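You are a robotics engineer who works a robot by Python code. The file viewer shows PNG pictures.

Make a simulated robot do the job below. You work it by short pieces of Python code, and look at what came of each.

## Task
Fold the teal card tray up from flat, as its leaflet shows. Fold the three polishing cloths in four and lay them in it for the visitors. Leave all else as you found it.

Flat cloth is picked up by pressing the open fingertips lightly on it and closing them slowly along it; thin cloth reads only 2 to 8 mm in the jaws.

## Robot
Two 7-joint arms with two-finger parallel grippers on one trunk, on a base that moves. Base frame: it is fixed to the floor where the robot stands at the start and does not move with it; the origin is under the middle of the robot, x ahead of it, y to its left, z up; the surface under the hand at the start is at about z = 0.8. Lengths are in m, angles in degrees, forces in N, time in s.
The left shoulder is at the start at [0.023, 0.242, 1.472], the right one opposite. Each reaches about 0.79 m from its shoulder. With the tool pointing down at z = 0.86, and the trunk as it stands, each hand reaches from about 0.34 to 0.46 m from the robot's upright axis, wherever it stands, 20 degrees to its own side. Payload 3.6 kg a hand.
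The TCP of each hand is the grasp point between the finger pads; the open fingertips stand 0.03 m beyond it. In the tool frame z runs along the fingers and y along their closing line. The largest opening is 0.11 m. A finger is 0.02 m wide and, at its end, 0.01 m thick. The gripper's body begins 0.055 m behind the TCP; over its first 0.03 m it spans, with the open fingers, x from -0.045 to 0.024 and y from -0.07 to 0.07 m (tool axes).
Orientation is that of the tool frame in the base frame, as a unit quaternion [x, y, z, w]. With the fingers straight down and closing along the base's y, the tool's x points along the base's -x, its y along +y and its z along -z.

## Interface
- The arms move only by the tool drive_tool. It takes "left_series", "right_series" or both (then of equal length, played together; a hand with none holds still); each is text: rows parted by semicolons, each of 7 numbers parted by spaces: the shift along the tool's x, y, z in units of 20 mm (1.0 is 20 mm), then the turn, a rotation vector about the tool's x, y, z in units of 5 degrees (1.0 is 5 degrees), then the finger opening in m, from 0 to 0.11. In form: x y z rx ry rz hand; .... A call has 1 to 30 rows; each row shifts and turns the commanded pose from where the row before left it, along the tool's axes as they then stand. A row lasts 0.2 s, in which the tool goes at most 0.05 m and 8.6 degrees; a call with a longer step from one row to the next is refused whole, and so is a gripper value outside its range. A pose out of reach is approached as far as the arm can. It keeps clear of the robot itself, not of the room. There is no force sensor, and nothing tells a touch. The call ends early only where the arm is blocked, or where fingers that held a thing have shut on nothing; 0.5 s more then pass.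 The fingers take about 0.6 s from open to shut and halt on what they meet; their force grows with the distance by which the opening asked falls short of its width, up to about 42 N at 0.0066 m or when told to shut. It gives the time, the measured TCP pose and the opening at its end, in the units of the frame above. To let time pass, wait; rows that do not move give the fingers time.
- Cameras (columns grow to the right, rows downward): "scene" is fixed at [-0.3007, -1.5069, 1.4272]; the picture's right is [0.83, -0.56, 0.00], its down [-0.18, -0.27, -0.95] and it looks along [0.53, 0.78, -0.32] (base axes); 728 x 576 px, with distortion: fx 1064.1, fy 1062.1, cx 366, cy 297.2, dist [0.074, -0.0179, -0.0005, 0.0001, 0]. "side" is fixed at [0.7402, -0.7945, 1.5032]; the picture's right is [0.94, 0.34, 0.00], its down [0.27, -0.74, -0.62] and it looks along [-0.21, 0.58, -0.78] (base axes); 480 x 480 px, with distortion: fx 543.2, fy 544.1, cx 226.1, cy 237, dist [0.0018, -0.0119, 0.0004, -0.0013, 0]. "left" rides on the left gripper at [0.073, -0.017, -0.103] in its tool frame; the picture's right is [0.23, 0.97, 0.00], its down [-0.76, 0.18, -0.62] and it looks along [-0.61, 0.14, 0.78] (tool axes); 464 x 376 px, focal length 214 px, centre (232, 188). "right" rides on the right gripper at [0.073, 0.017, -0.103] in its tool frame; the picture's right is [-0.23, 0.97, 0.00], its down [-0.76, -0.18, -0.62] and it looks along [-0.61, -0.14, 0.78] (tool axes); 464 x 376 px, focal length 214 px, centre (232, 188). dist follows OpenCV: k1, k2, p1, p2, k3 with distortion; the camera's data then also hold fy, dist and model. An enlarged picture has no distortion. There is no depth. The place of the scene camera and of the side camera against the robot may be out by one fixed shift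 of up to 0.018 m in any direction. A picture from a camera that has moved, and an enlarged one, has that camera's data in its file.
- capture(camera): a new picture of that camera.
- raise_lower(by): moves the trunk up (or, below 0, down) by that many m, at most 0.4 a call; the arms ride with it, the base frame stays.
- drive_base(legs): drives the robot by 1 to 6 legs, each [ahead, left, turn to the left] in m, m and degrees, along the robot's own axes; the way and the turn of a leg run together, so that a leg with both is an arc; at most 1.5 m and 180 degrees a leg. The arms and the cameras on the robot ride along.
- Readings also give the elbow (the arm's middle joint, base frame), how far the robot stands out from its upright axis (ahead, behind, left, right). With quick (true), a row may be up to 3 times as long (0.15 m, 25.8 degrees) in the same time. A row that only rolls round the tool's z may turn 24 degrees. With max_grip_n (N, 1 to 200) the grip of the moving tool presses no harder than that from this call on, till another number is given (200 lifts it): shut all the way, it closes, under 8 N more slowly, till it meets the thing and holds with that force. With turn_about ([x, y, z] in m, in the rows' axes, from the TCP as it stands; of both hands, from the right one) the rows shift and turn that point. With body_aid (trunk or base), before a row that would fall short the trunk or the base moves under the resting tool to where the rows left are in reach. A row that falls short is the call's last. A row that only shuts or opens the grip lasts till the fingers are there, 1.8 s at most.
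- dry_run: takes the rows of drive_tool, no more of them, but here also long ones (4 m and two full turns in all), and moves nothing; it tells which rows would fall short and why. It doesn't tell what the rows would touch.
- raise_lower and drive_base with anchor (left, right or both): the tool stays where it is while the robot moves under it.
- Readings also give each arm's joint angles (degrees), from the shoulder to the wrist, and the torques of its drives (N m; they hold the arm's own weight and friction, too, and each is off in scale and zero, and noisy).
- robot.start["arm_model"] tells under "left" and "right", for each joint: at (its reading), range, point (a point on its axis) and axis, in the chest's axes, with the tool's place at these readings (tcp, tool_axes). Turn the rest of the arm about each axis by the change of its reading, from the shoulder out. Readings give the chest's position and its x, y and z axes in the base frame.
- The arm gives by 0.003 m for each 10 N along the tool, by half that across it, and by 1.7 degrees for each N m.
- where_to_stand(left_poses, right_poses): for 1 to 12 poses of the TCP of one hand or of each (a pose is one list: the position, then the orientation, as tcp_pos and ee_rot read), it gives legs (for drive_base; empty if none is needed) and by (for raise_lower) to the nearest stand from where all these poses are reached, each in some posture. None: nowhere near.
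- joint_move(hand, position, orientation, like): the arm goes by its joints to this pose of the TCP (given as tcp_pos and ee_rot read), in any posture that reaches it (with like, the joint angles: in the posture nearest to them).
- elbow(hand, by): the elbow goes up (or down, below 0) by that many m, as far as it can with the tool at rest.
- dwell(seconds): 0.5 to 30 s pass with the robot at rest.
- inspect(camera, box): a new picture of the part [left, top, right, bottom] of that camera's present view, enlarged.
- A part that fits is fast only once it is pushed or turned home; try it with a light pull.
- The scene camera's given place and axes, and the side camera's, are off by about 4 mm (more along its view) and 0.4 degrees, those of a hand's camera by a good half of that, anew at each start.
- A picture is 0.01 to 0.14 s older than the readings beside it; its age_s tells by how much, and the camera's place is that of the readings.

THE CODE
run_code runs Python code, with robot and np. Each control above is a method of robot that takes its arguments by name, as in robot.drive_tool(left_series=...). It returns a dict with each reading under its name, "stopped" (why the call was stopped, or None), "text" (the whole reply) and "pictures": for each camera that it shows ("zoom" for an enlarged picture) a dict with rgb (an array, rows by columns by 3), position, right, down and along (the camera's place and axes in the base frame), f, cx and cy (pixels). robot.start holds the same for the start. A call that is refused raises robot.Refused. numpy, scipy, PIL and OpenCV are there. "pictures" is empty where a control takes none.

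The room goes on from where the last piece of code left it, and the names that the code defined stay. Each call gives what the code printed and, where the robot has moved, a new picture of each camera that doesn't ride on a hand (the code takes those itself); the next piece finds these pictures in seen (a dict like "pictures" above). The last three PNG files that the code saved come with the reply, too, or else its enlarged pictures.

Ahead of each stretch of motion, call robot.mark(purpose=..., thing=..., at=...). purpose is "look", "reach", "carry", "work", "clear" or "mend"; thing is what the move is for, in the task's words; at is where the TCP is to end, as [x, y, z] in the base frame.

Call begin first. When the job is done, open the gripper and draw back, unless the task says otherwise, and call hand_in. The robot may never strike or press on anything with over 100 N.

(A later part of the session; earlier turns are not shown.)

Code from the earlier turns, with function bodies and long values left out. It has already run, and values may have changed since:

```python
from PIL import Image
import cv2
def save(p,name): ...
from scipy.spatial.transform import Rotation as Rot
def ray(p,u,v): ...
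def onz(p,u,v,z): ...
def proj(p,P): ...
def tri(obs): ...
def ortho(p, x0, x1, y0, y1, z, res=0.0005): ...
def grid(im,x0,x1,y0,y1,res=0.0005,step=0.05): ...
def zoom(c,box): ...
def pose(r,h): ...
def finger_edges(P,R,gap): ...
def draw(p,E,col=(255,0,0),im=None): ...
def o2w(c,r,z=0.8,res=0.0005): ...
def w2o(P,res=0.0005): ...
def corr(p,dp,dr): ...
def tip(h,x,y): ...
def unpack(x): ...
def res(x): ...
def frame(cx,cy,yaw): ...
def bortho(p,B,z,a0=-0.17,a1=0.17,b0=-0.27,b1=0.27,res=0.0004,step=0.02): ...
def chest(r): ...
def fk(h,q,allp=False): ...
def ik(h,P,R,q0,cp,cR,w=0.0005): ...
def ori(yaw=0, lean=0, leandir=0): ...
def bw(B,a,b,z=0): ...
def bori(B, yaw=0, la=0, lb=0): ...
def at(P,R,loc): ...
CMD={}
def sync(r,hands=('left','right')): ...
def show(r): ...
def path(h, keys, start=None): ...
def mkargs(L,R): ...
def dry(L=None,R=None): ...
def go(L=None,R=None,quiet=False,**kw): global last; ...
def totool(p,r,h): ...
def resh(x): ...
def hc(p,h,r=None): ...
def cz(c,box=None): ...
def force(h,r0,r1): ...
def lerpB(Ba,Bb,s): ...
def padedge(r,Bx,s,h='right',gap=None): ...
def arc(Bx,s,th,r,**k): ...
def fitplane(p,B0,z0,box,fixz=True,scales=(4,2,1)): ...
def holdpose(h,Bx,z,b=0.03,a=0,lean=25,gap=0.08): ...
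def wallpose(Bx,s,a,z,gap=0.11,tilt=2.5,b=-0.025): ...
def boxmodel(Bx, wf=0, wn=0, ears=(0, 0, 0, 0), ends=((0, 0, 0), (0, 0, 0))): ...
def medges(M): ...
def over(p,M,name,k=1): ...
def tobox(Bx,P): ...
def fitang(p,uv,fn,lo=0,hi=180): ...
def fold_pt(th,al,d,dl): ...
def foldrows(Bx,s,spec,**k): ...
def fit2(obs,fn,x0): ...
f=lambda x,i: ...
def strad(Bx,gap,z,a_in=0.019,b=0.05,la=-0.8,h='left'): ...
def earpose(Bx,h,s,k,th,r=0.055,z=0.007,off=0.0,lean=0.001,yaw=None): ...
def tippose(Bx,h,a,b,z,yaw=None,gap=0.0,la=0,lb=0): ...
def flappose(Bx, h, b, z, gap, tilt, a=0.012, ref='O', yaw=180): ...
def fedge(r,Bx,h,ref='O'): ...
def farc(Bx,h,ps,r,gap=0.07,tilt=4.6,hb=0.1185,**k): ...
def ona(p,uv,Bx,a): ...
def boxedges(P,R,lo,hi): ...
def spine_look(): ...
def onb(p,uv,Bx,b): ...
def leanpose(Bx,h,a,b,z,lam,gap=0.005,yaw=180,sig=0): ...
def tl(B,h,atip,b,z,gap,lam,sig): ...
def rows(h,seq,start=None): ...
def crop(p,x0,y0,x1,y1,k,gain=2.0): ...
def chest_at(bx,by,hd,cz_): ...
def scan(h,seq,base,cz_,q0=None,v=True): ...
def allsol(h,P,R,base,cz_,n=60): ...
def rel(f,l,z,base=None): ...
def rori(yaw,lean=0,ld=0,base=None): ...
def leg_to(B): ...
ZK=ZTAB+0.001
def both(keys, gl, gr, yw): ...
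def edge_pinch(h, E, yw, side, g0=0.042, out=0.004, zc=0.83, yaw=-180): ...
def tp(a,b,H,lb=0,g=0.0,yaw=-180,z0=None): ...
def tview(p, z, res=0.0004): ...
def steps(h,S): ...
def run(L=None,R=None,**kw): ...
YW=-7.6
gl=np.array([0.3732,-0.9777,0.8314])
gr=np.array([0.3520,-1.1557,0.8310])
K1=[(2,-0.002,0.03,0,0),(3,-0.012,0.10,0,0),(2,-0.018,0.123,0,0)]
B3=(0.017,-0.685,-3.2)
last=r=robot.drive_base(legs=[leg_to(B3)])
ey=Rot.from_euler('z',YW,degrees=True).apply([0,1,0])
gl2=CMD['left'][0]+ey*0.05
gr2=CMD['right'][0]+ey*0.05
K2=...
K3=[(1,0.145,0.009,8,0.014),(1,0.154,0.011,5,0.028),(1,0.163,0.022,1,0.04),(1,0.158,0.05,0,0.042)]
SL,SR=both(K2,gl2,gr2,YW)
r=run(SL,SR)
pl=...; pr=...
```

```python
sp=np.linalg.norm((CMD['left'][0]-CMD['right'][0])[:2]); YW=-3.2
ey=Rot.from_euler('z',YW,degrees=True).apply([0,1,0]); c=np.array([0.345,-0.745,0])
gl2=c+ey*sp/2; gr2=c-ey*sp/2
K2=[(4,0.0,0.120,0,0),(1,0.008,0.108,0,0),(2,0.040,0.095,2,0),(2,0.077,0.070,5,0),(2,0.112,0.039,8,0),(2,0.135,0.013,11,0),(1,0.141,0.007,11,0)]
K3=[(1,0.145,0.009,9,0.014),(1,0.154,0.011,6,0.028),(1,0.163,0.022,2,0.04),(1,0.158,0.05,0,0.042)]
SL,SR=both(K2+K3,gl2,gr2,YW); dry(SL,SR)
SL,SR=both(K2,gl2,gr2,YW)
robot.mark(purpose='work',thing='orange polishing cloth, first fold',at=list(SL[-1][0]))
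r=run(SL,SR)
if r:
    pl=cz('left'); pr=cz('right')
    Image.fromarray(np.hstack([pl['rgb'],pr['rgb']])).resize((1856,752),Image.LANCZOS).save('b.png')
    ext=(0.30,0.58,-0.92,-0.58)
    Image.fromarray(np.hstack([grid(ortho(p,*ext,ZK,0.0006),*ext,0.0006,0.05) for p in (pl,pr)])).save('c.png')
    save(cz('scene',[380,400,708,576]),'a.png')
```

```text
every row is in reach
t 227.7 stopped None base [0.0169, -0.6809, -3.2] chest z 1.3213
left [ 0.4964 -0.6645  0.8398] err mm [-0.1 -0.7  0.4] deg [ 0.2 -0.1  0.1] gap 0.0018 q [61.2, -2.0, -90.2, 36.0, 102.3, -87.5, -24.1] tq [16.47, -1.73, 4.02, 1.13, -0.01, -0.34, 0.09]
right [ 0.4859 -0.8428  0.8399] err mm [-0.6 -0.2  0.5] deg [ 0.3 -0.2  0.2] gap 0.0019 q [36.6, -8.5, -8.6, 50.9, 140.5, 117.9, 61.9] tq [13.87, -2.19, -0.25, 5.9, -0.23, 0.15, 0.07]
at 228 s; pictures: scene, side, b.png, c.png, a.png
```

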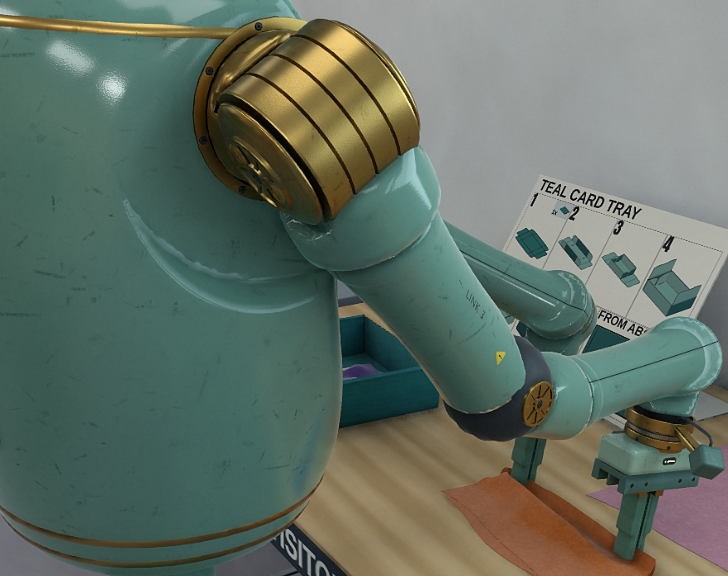

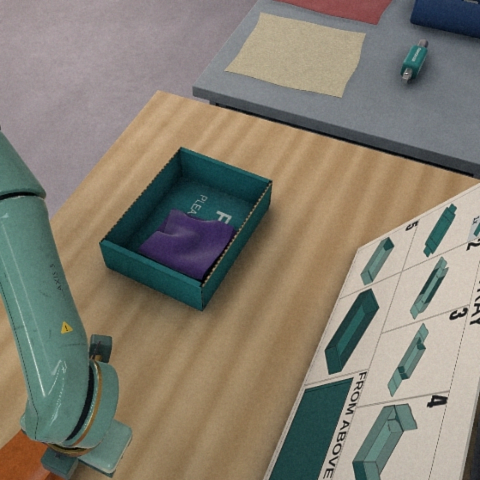

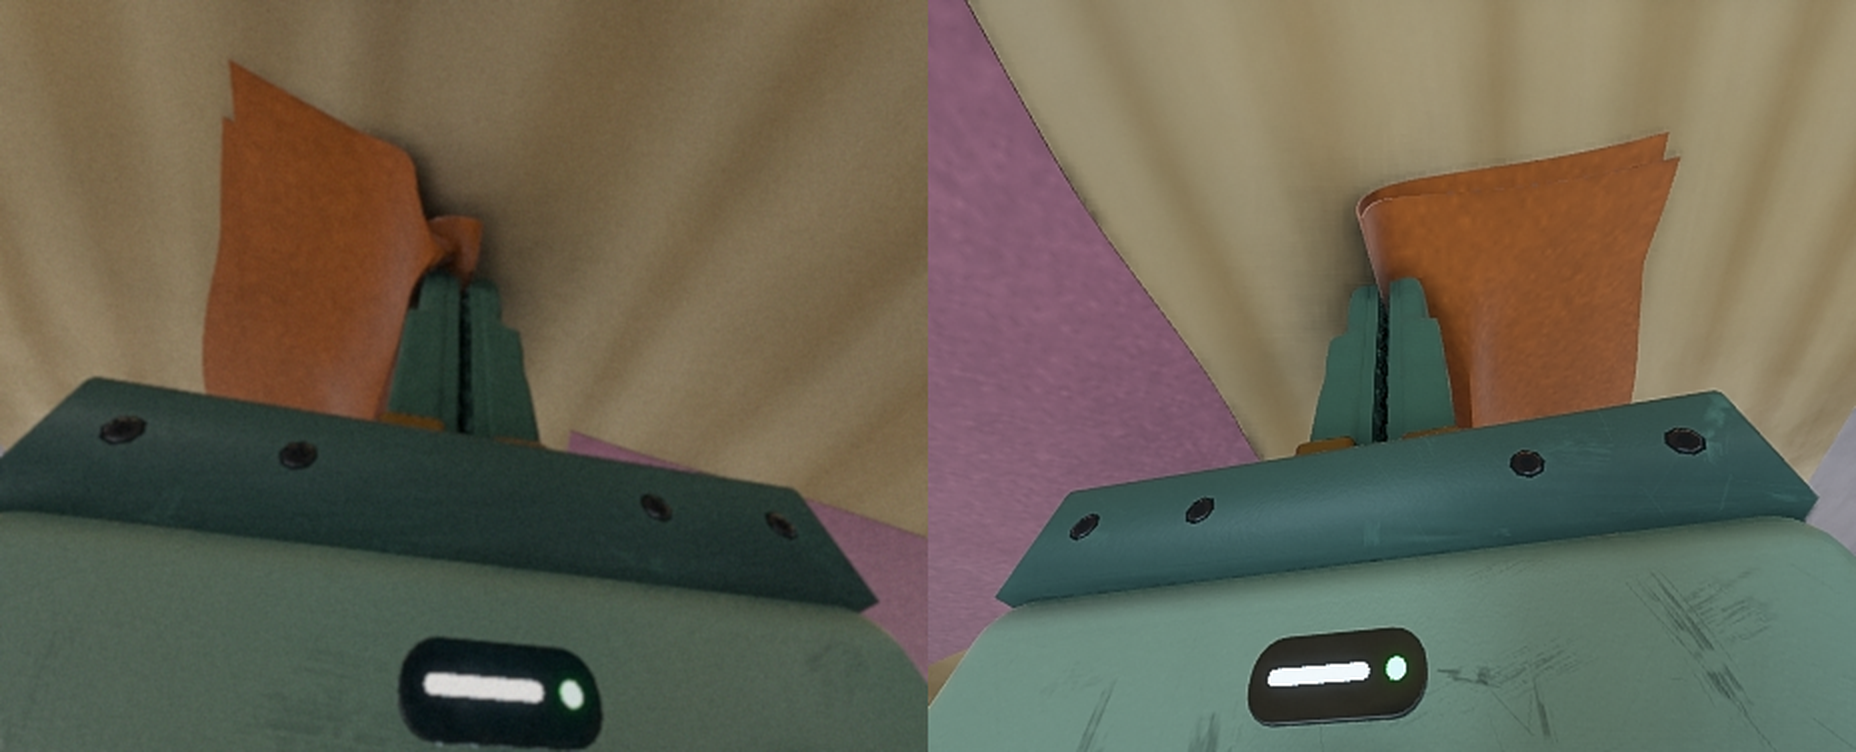

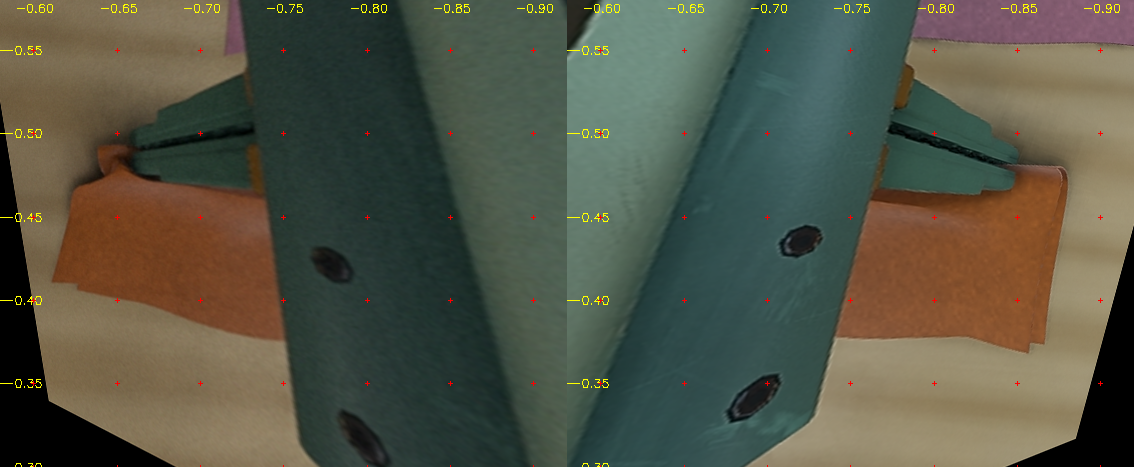

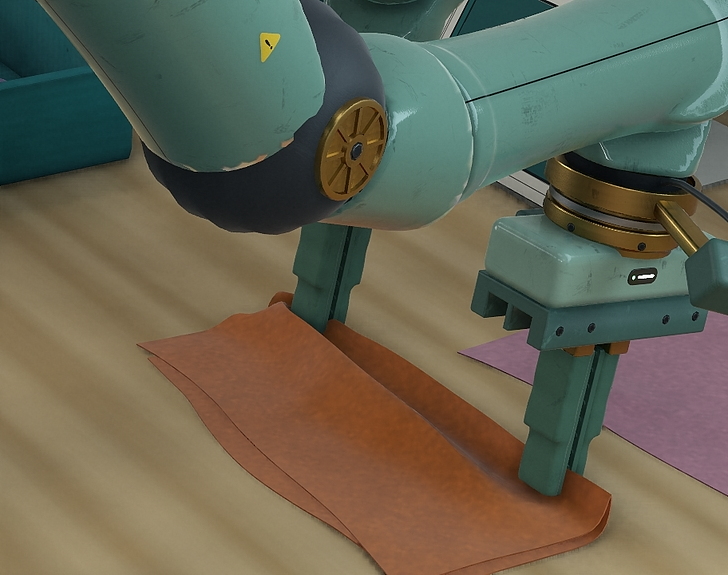

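```python
SL,SR=both(K3,gl2,gr2,YW)
robot.mark(purpose='clear',thing='orange polishing cloth',at=list(SL[-1][0]))
r=run(SL,SR)
if r:
    pl=cz('left'); pr=cz('right')
    Image.fromarray(np.hstack([pl['rgb'],pr['rgb']])).resize((1856,752),Image.LANCZOS).save('b.png')
    Image.fromarray(np.hstack([grid(ortho(p,*ext,ZK,0.0006),*ext,0.0006,0.05) for p in (pl,pr)])).save('c.png')
    save(cz('scene',[380,400,708,576]),'a.png')
```

```text
t 229.3 stopped None base [0.0169, -0.6809, -3.2] chest z 1.3213
left [ 0.5072 -0.6651  0.8839] err mm [-0.6 -0.7  0.9] deg [-0.  -0.2  0.2] gap 0.0428 q [66.3, 8.7, -93.9, 61.7, 93.6, -84.0, -7.9] tq [15.92, -1.96, 6.15, 1.23, 0.1, -0.13, 0.05]
right [ 0.4973 -0.8428  0.8831] err mm [-0.5  0.4  0.1] deg [-0.  -0.2  0.2] gap 0.043 q [30.5, -6.0, -13.4, 70.7, 138.7, 122.2, 62.1] tq [13.56, -3.33, 0.25, 6.14, -0.04, 0.12, 0.07]
at 229 s; pictures: scene, side, b.png, c.png, a.png
```

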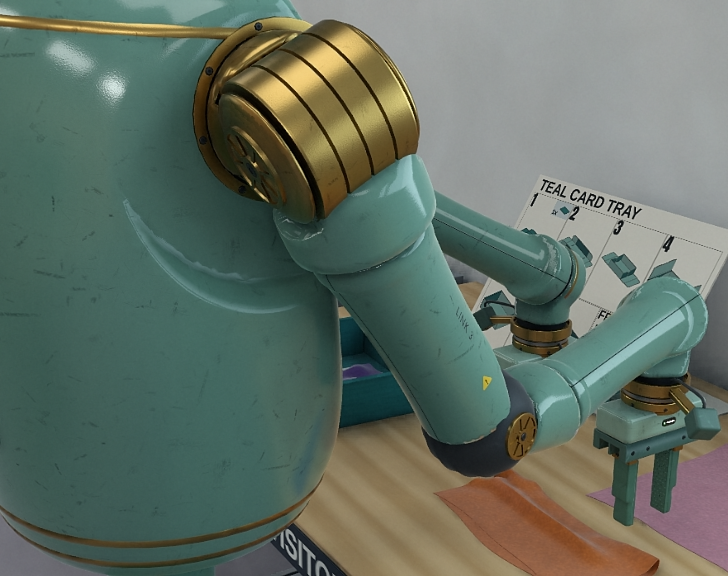

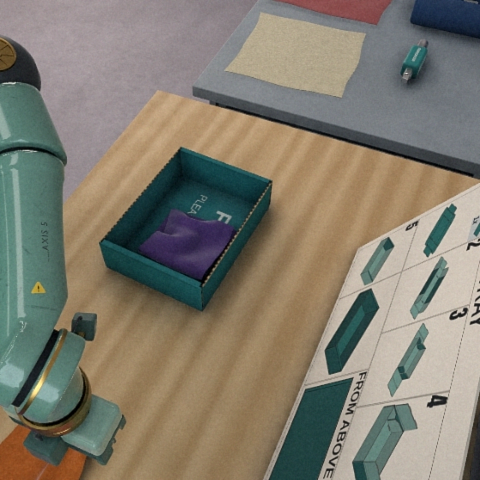

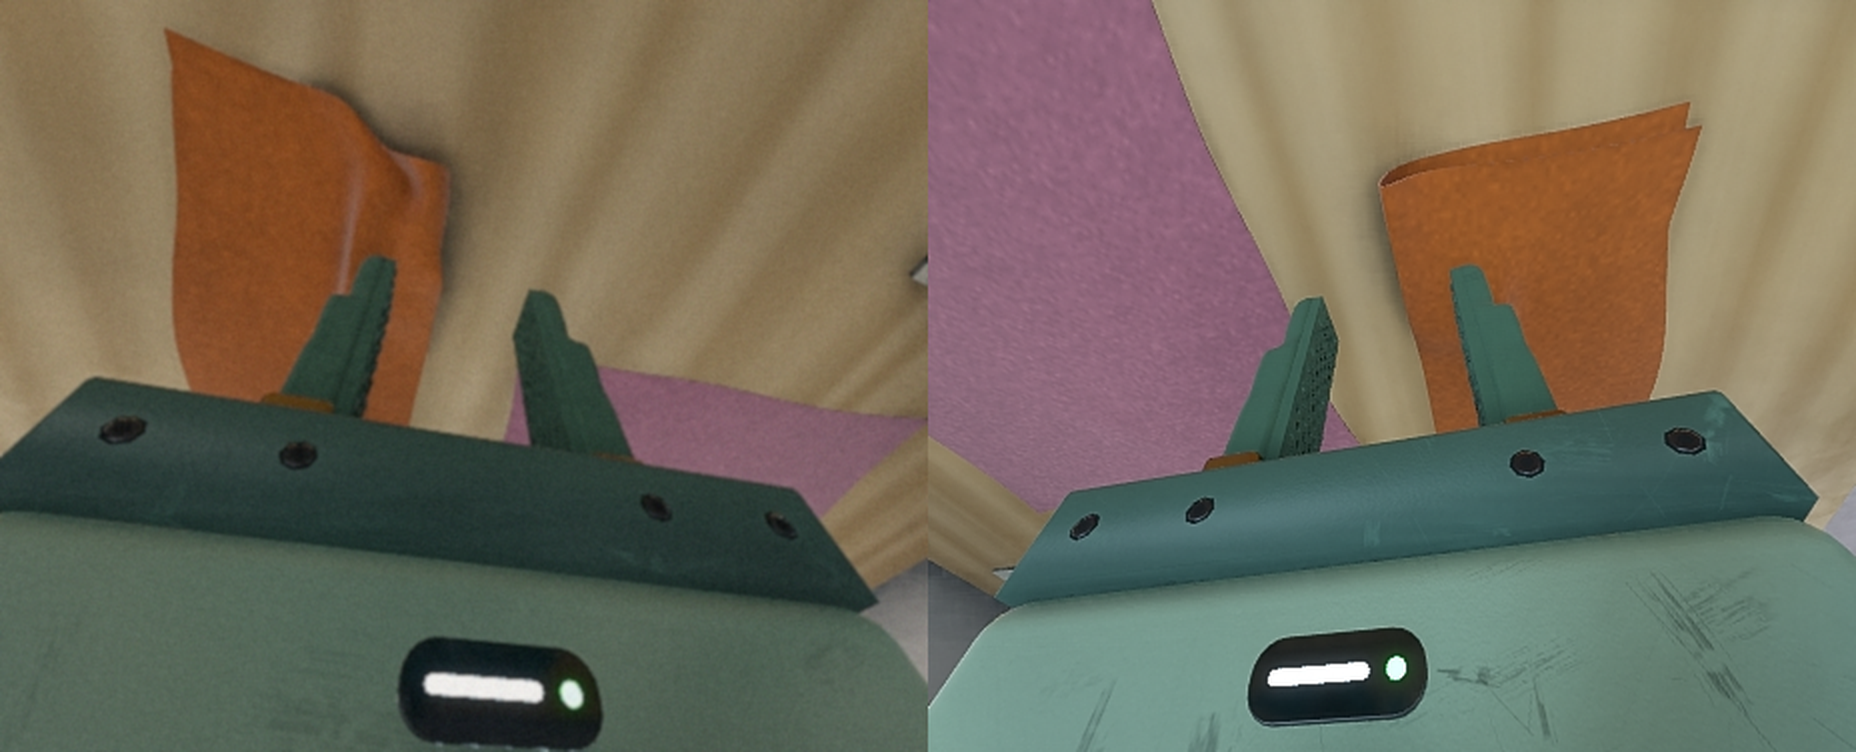

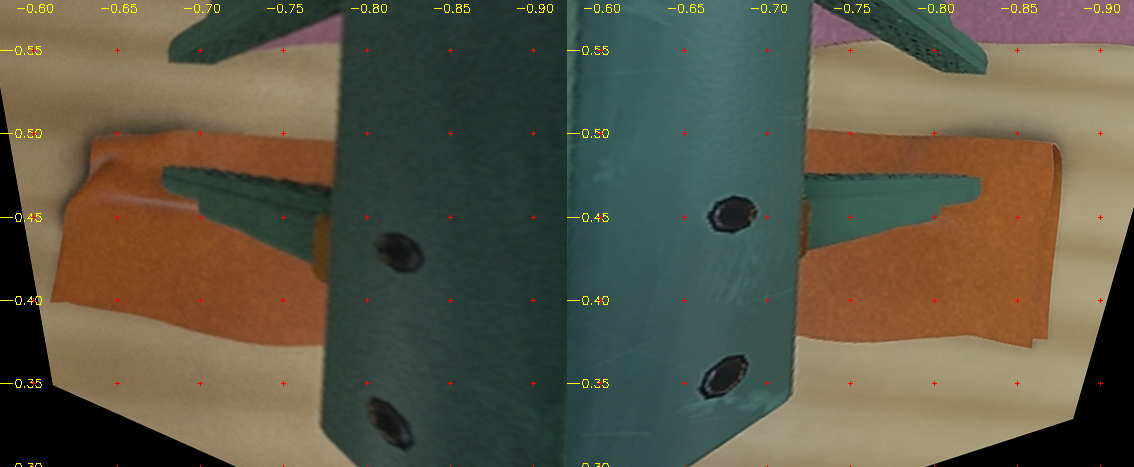

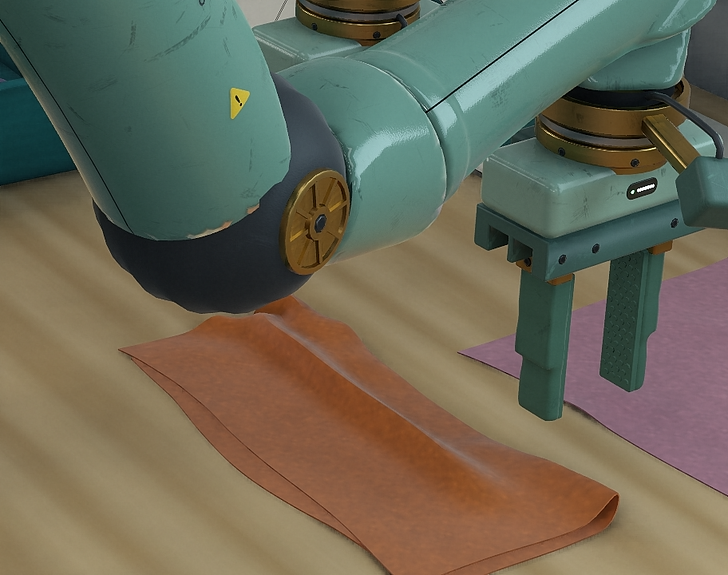

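```python
def gam(p,k=2,g=0.7): 
    im=np.clip(255*(p['rgb']/255.)**g,0,255).astype(np.uint8); return cv2.resize(im,None,fx=k,fy=k,interpolation=cv2.INTER_CUBIC)
Image.fromarray(gam(cz('left',[70,10,250,156]))).save('a.png')
Image.fromarray(gam(cz('scene',[425,455,575,560]),1.5)).save('b.png')
Image.fromarray(gam(cz('side',[0,400,100,480]))).save('c.png')
```

```text
at 229 s; pictures: a.png, b.png, c.png
```

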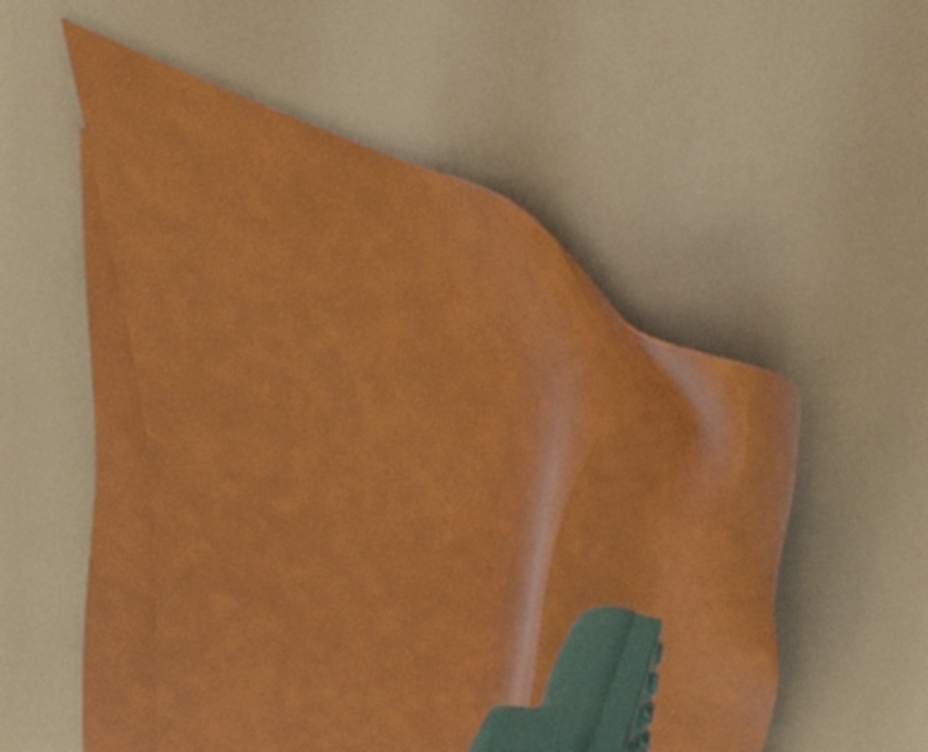

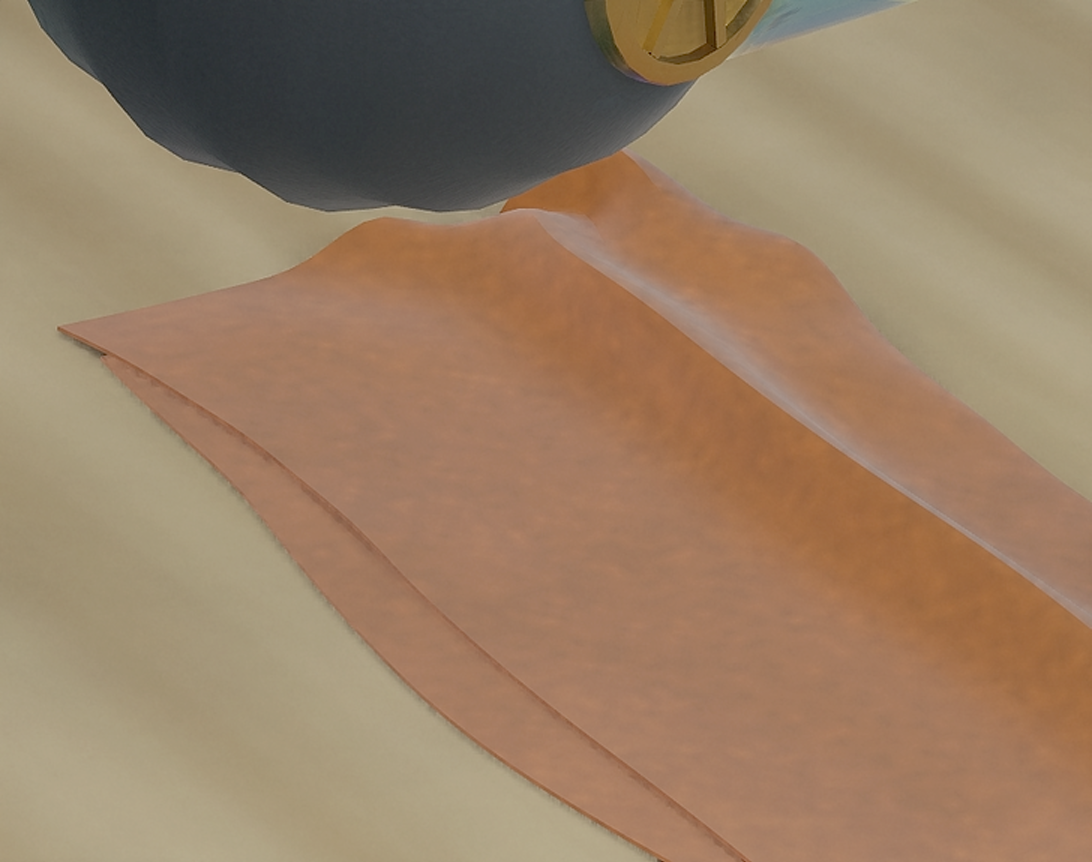

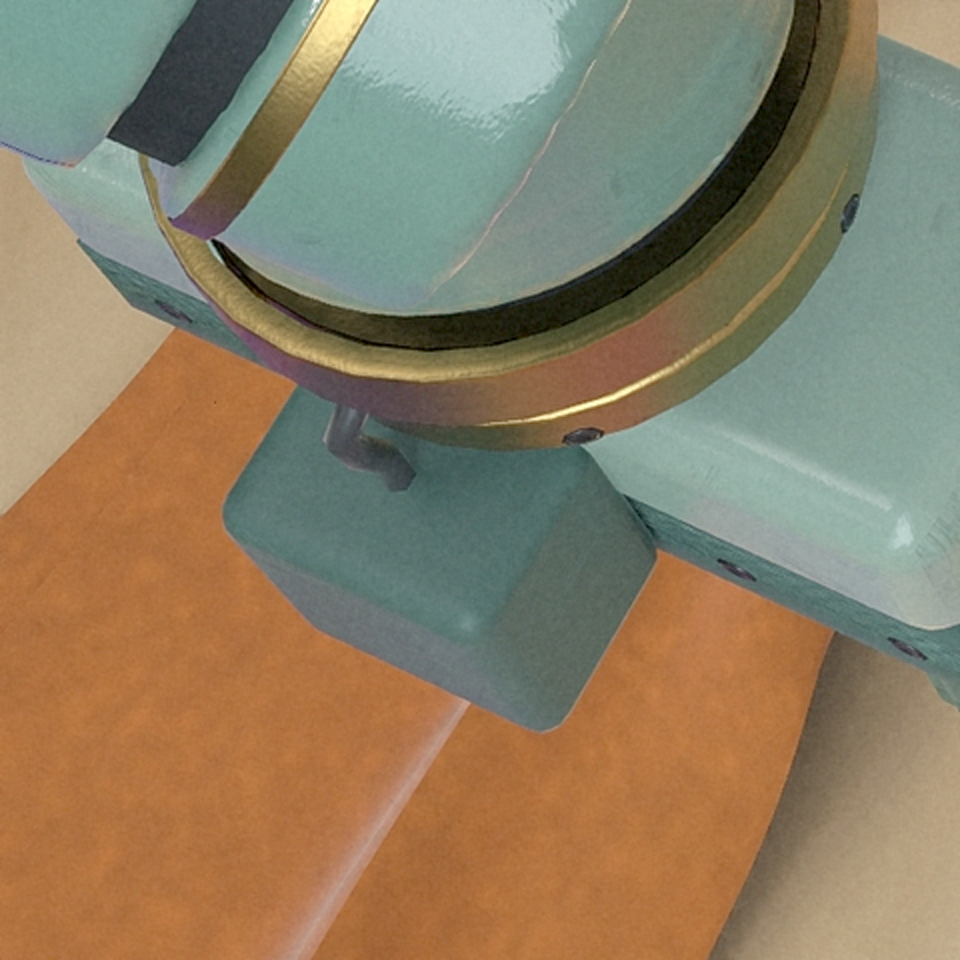

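```python
(P0,Rg,g0),seq=edge_pinch('left',(0.4345,-0.8715),-4.5,-1)
print(P0)
SL=path('left',[(8,[0.445,-0.81,0.885],ori(-160),0.042),(3,P0+[0,0,0.022],Rg,g0),(2,P0,Rg,g0)])+seq
SR=path('right',[(6,[0.46,-1.04,0.93],ori(87),0.04)])
print(steps('left',SL),steps('right',SR)); dry(SL,SR)
scan('left',[(P0,Rg)],last['robot x, y, heading'],1.3215)
```

```text
[ 0.4359 -0.8534  0.83  ]
(np.float64(0.0233), np.float64(8.4)) (np.float64(0.0343), np.float64(0.0))
left hand would fall short: row 10, 11, 12, 13 (row 10: joint 2 at its end (1 is at the shoulder); short by 0.015 m and 5.0 degrees; the last pose is in reach with the trunk moved by -0.25 m; with body_aid the robot looks for a place from which the rows are in reach)
left [ 0.436 -0.853  0.83 ] err 31.3 [ 55. -20. -90.  37.  77. -77. -96.] elbow [ 0.29 -0.59  1.14]
at 229 s; pictures: scene, side
```

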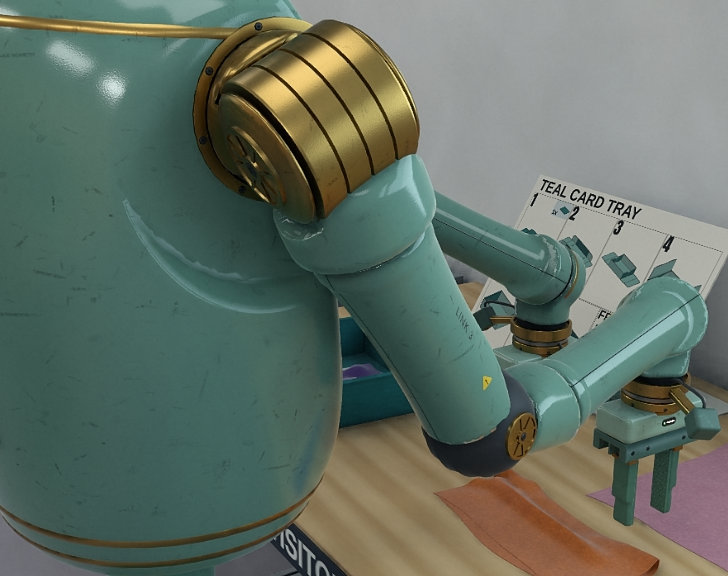

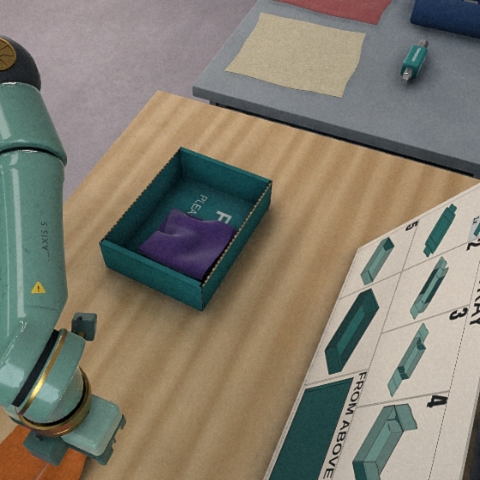

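```python
B4=(0.014,-0.748,-3.2)
scan('left',[(P0,Rg),tp(0,-0.1,0.32)[:2],tp(0,-0.06,0.25)[:2],tp(0,0.085,0.115)[:2],tp(0,-0.015,0.03,-8)[:2]],B4,1.3215)
robot.mark(purpose='reach',thing='orange polishing cloth, right end',at=list(P0))
last=r=robot.drive_base(legs=[leg_to(B4)]); sync(r); show(r)
SL=path('left',[(11,P0+[0,0,0.035],Rg,g0)])
SR=path('right',[(7,[0.47,-1.05,0.925],ori(87),0.04)])
r=run(SL,SR)
if r:
    pl=cz('left'); pr=cz('right')
    Image.fromarray(np.hstack([pl['rgb'],pr['rgb']])).resize((1856,752),Image.LANCZOS).save('b.png')
    Image.fromarray(np.hstack([grid(ortho(p,*ext,ZK,0.0006),*ext,0.0006,0.05) for p in (pl,pr)])).save('c.png')
    save(cz('scene',[380,400,708,576]),'a.png')
```

```text
left [ 0.436 -0.853  0.83 ] err 0.0 [ 59. -16. -99.  38.  88. -78. -97.] elbow [ 0.3  -0.64  1.15]
left [ 0.474 -0.389  1.155] err 0.0 [  92.   68.  -84.  103.  129. -116. -112.] elbow [ 0.23 -0.24  1.32]
left [ 0.479 -0.349  1.085] err 0.0 [  83.   71.  -85.   97.  118. -103. -126.] elbow [ 0.22 -0.23  1.3 ]
left [ 0.499 -0.206  0.95 ] err 0.0 [  66.   63.  -84.   57.  113.  -81. -169.] elbow [ 0.23 -0.25  1.25]
left [ 0.485 -0.309  0.864] err 0.0 [  59.   57.  -89.   72.   90.  -70. -142.] elbow [ 0.25 -0.27  1.21]
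t 230.9 stopped None base [0.0159, -0.7493, -3.8] chest z 1.3213
left [ 0.5043 -0.7311  0.8835] err mm [0. 0. 0.] deg [0. 0. 0.] gap 0.0428 q [66.3, 8.7, -93.9, 61.6, 93.6, -84.1, -8.0] tq [16.06, -1.3, 6.2, 1.7, 0.04, -0.02, 0.08]
right [ 0.4945 -0.9085  0.8832] err mm [0. 0. 0.] deg [0. 0. 0.] gap 0.043 q [30.5, -6.0, -13.4, 70.7, 138.7, 122.2, 62.1] tq [13.15, -3.07, 0.24, 6.06, -0.12, 0.07, 0.09]
t 233.6 stopped None base [0.0159, -0.7492, -3.8] chest z 1.3215
left [ 0.4358 -0.8536  0.8651] err mm [-0.1 -0.2  0.1] deg [ 0.4  0.  -0.3] gap 0.0428 q [61.0, -11.2, -94.9, 49.2, 88.7, -86.4, -89.9] tq [14.12, -4.96, 5.23, 1.98, -0.09, -0.02, 0.07]
right [ 0.4695 -1.0509  0.9251] err mm [-0.5 -0.9  0.1] deg [-0.  -0.3  0. ] gap 0.0398 q [27.0, 12.8, -9.2, 86.2, 143.9, 137.5, 45.8] tq [12.56, 1.7, 2.25, 5.84, -0.05, 0.04, 0.08]
at 234 s; pictures: scene, side, b.png, c.png, a.png
```

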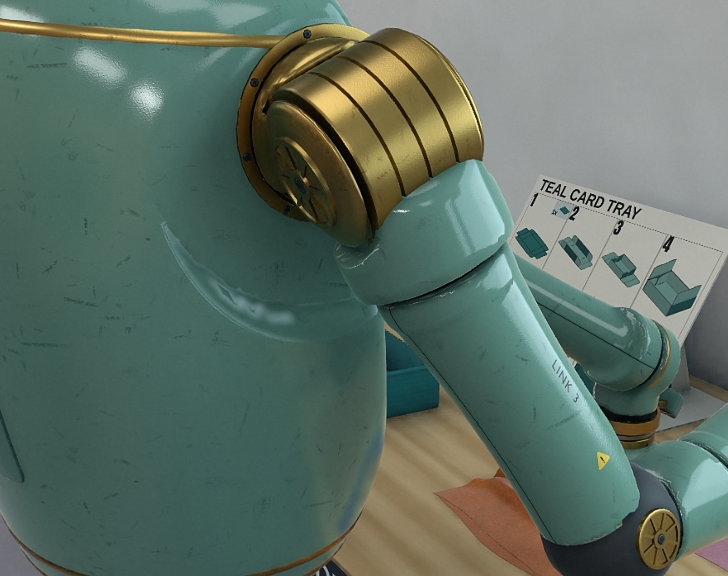

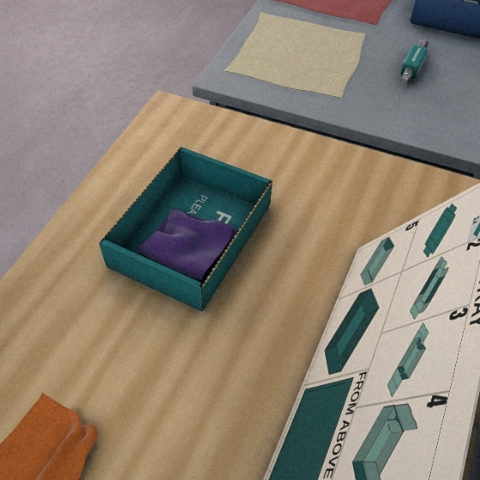

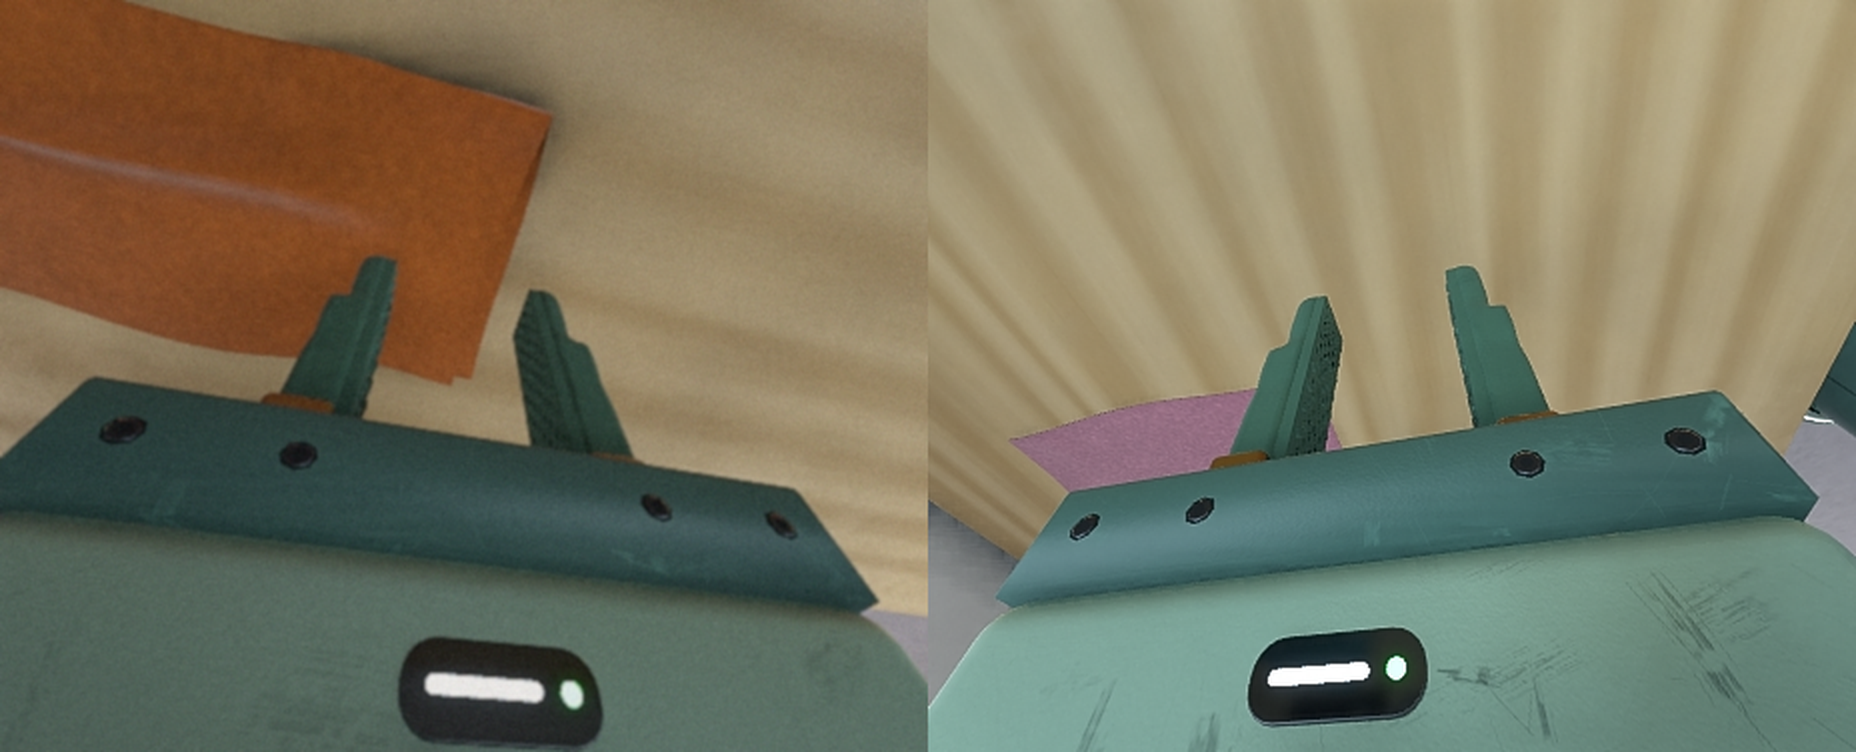

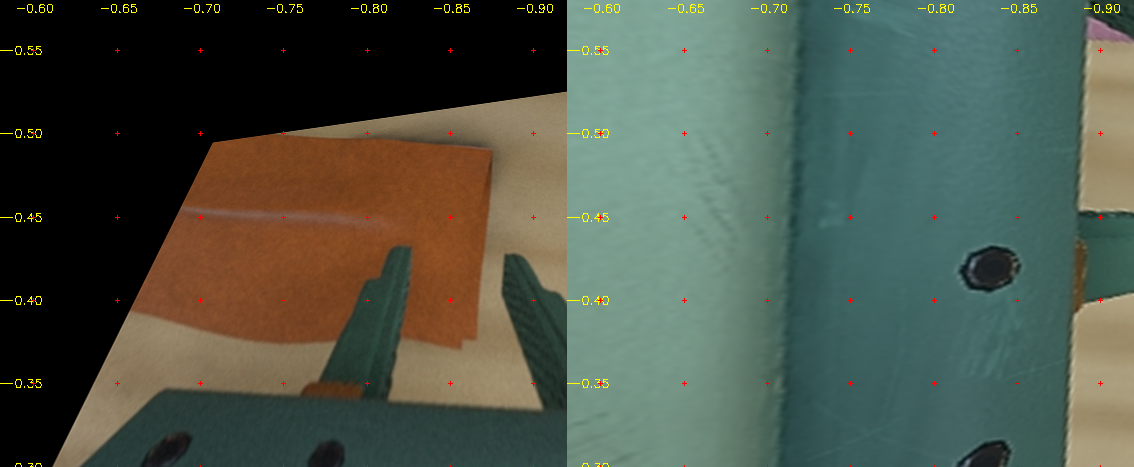

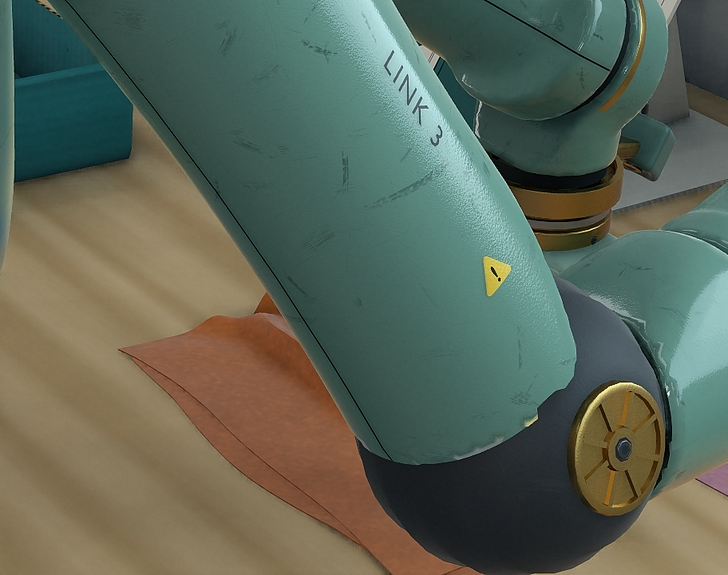

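```python
Image.fromarray(gam(cz('side',[0,380,120,480]))).save('c.png')
(P0,Rg,g0),seq=edge_pinch('left',(0.4335,-0.8695),-5.0,-1,g0=0.042,out=0.0035,zc=0.8312)
SL=path('left',[(1,P0+[0,0,0.013],Rg,g0),(2,P0,Rg,g0)])+seq
r=run(SL)
if r:
    pl=cz('left'); Image.fromarray(gam(pl)).save('b.png')
    Image.fromarray(gam(cz('left',[160,40,320,200]))).save('a.png')
```

```text
t 236.3 stopped None base [0.0159, -0.7492, -3.8] chest z 1.3214
left [ 0.437  -0.8324  0.8329] err mm [ 0.2 -1.   1.7] deg [-0.2  0.3 -0.3] gap 0.0031 q [58.9, -9.3, -97.4, 47.1, 87.3, -80.3, -94.9] tq [12.58, -3.65, 3.9, 1.34, 0.02, -0.18, 0.12]
right [ 0.4693 -1.0508  0.9252] err mm [-0.7 -0.8  0.2] deg [-0.  -0.3  0. ] gap 0.0398 q [27.0, 12.8, -9.2, 86.2, 143.9, 137.5, 45.8] tq [12.45, 2.3, 2.02, 5.8, -0.09, 0.04, 0.09]
at 236 s; pictures: scene, side, c.png, b.png, a.png
```

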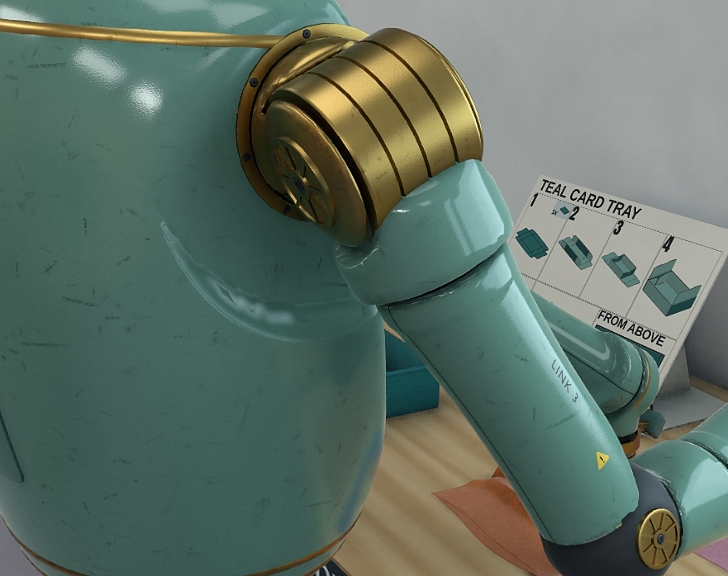

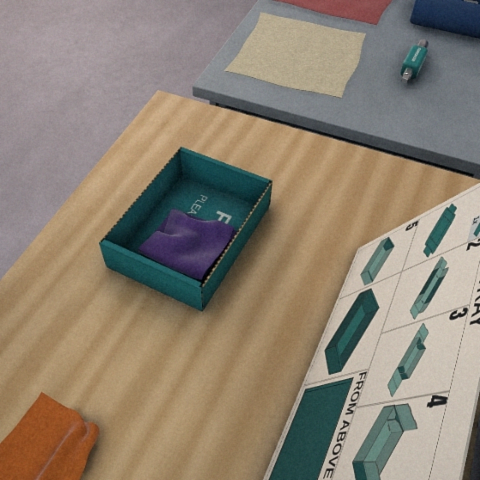

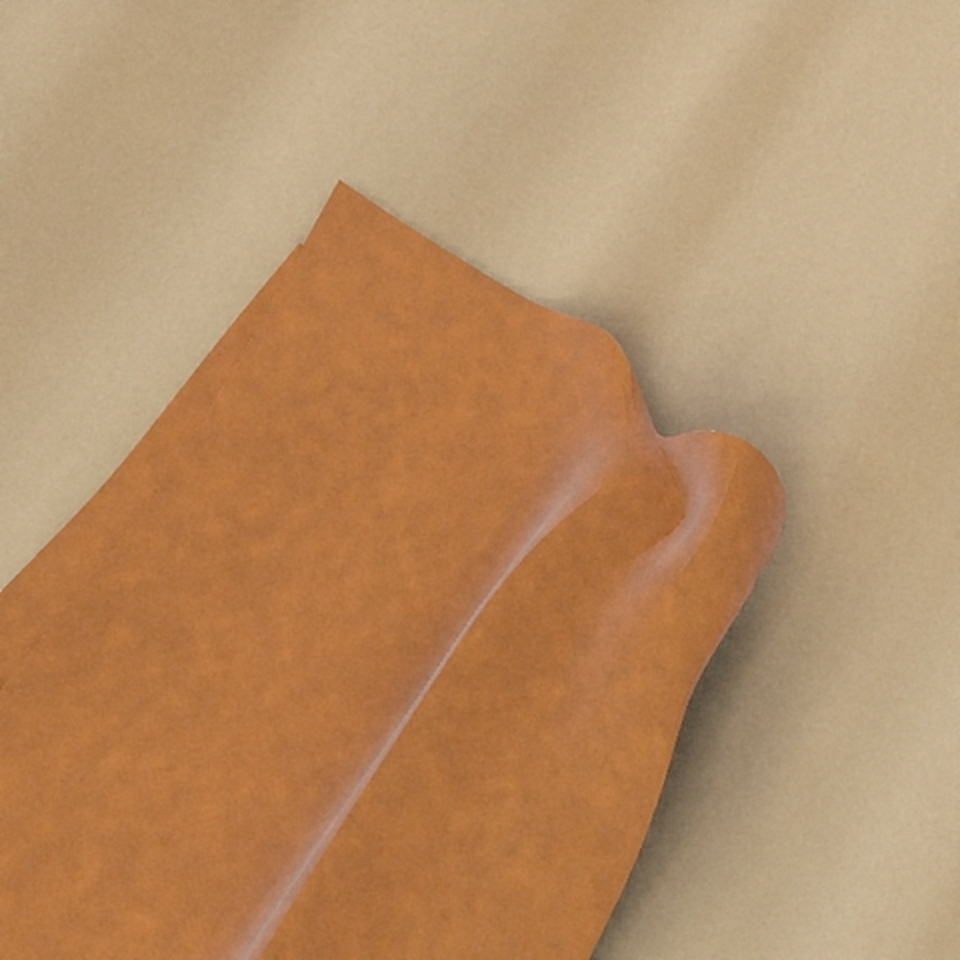

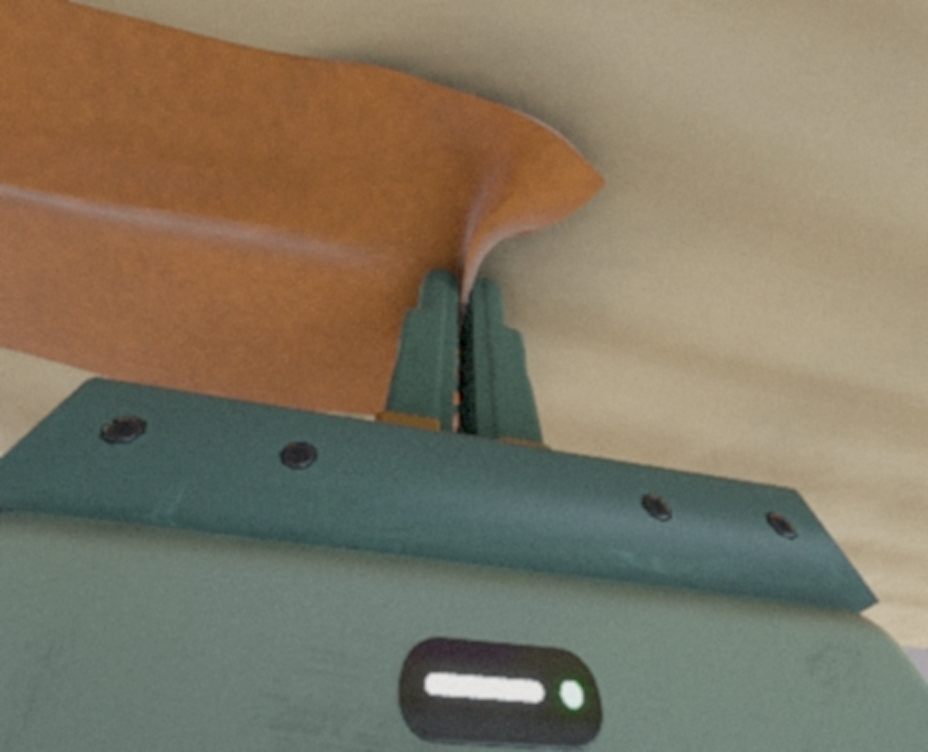

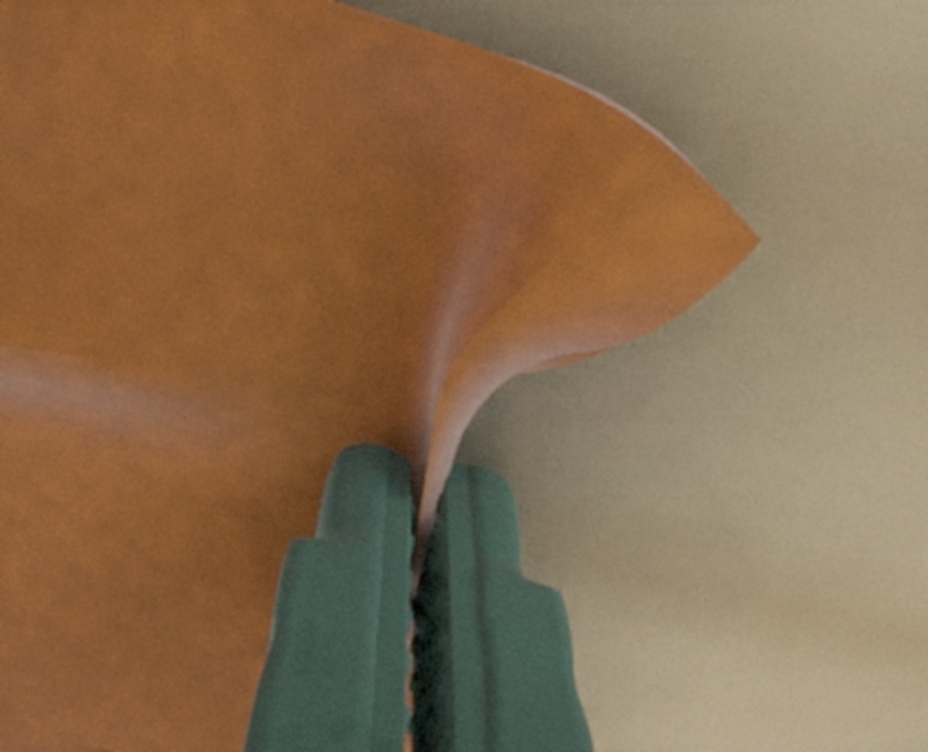

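```python
Pc=CMD['left'][0]
KL=[(2,Pc+[0.001,0.008,0.03],ori(-185),0.0),(4,Pc+[0.006,0.085,0.14],ori(-185),0.0),(4,[0.452,-0.63,1.075],ori(-186),0.0),(5,[0.462,-0.50,1.11],ori(-187),0.0)]
SL=path('left',KL)
robot.mark(purpose='carry',thing='orange polishing cloth',at=list(tp(0,-0.015,0.03)[0]))
r=run(SL)
if r:
    pz=cz('side',[0,150,260,410]); pl=cz('left'); psc=cz('scene',[360,180,728,500]); pz=cz('side',[0,150,260,410]); pl=cz('left')
    Image.fromarray(gam(pz,2,1)).save('a.png'); Image.fromarray(gam(pl,2,1)).save('b.png'); save(psc,'c.png')
```

```text
t 239.8 stopped None base [0.0159, -0.7492, -3.8] chest z 1.3211
left [ 0.462  -0.5001  1.1104] err mm [ 0.  -0.1  0.4] deg [0.  0.1 0.2] gap 0.0031 q [88.3, 57.1, -87.5, 109.9, 122.0, -108.9, -95.5] tq [13.64, 0.11, 7.75, 0.34, 0.02, -0.13, 0.11]
right [ 0.4695 -1.0504  0.9252] err mm [-0.5 -0.4  0.2] deg [-0.  -0.3  0. ] gap 0.0398 q [27.1, 12.8, -9.2, 86.3, 143.9, 137.6, 45.8] tq [12.7, 2.18, 1.68, 5.99, -0.11, 0.04, 0.08]
at 241 s; pictures: scene, side, a.png, b.png, c.png
```

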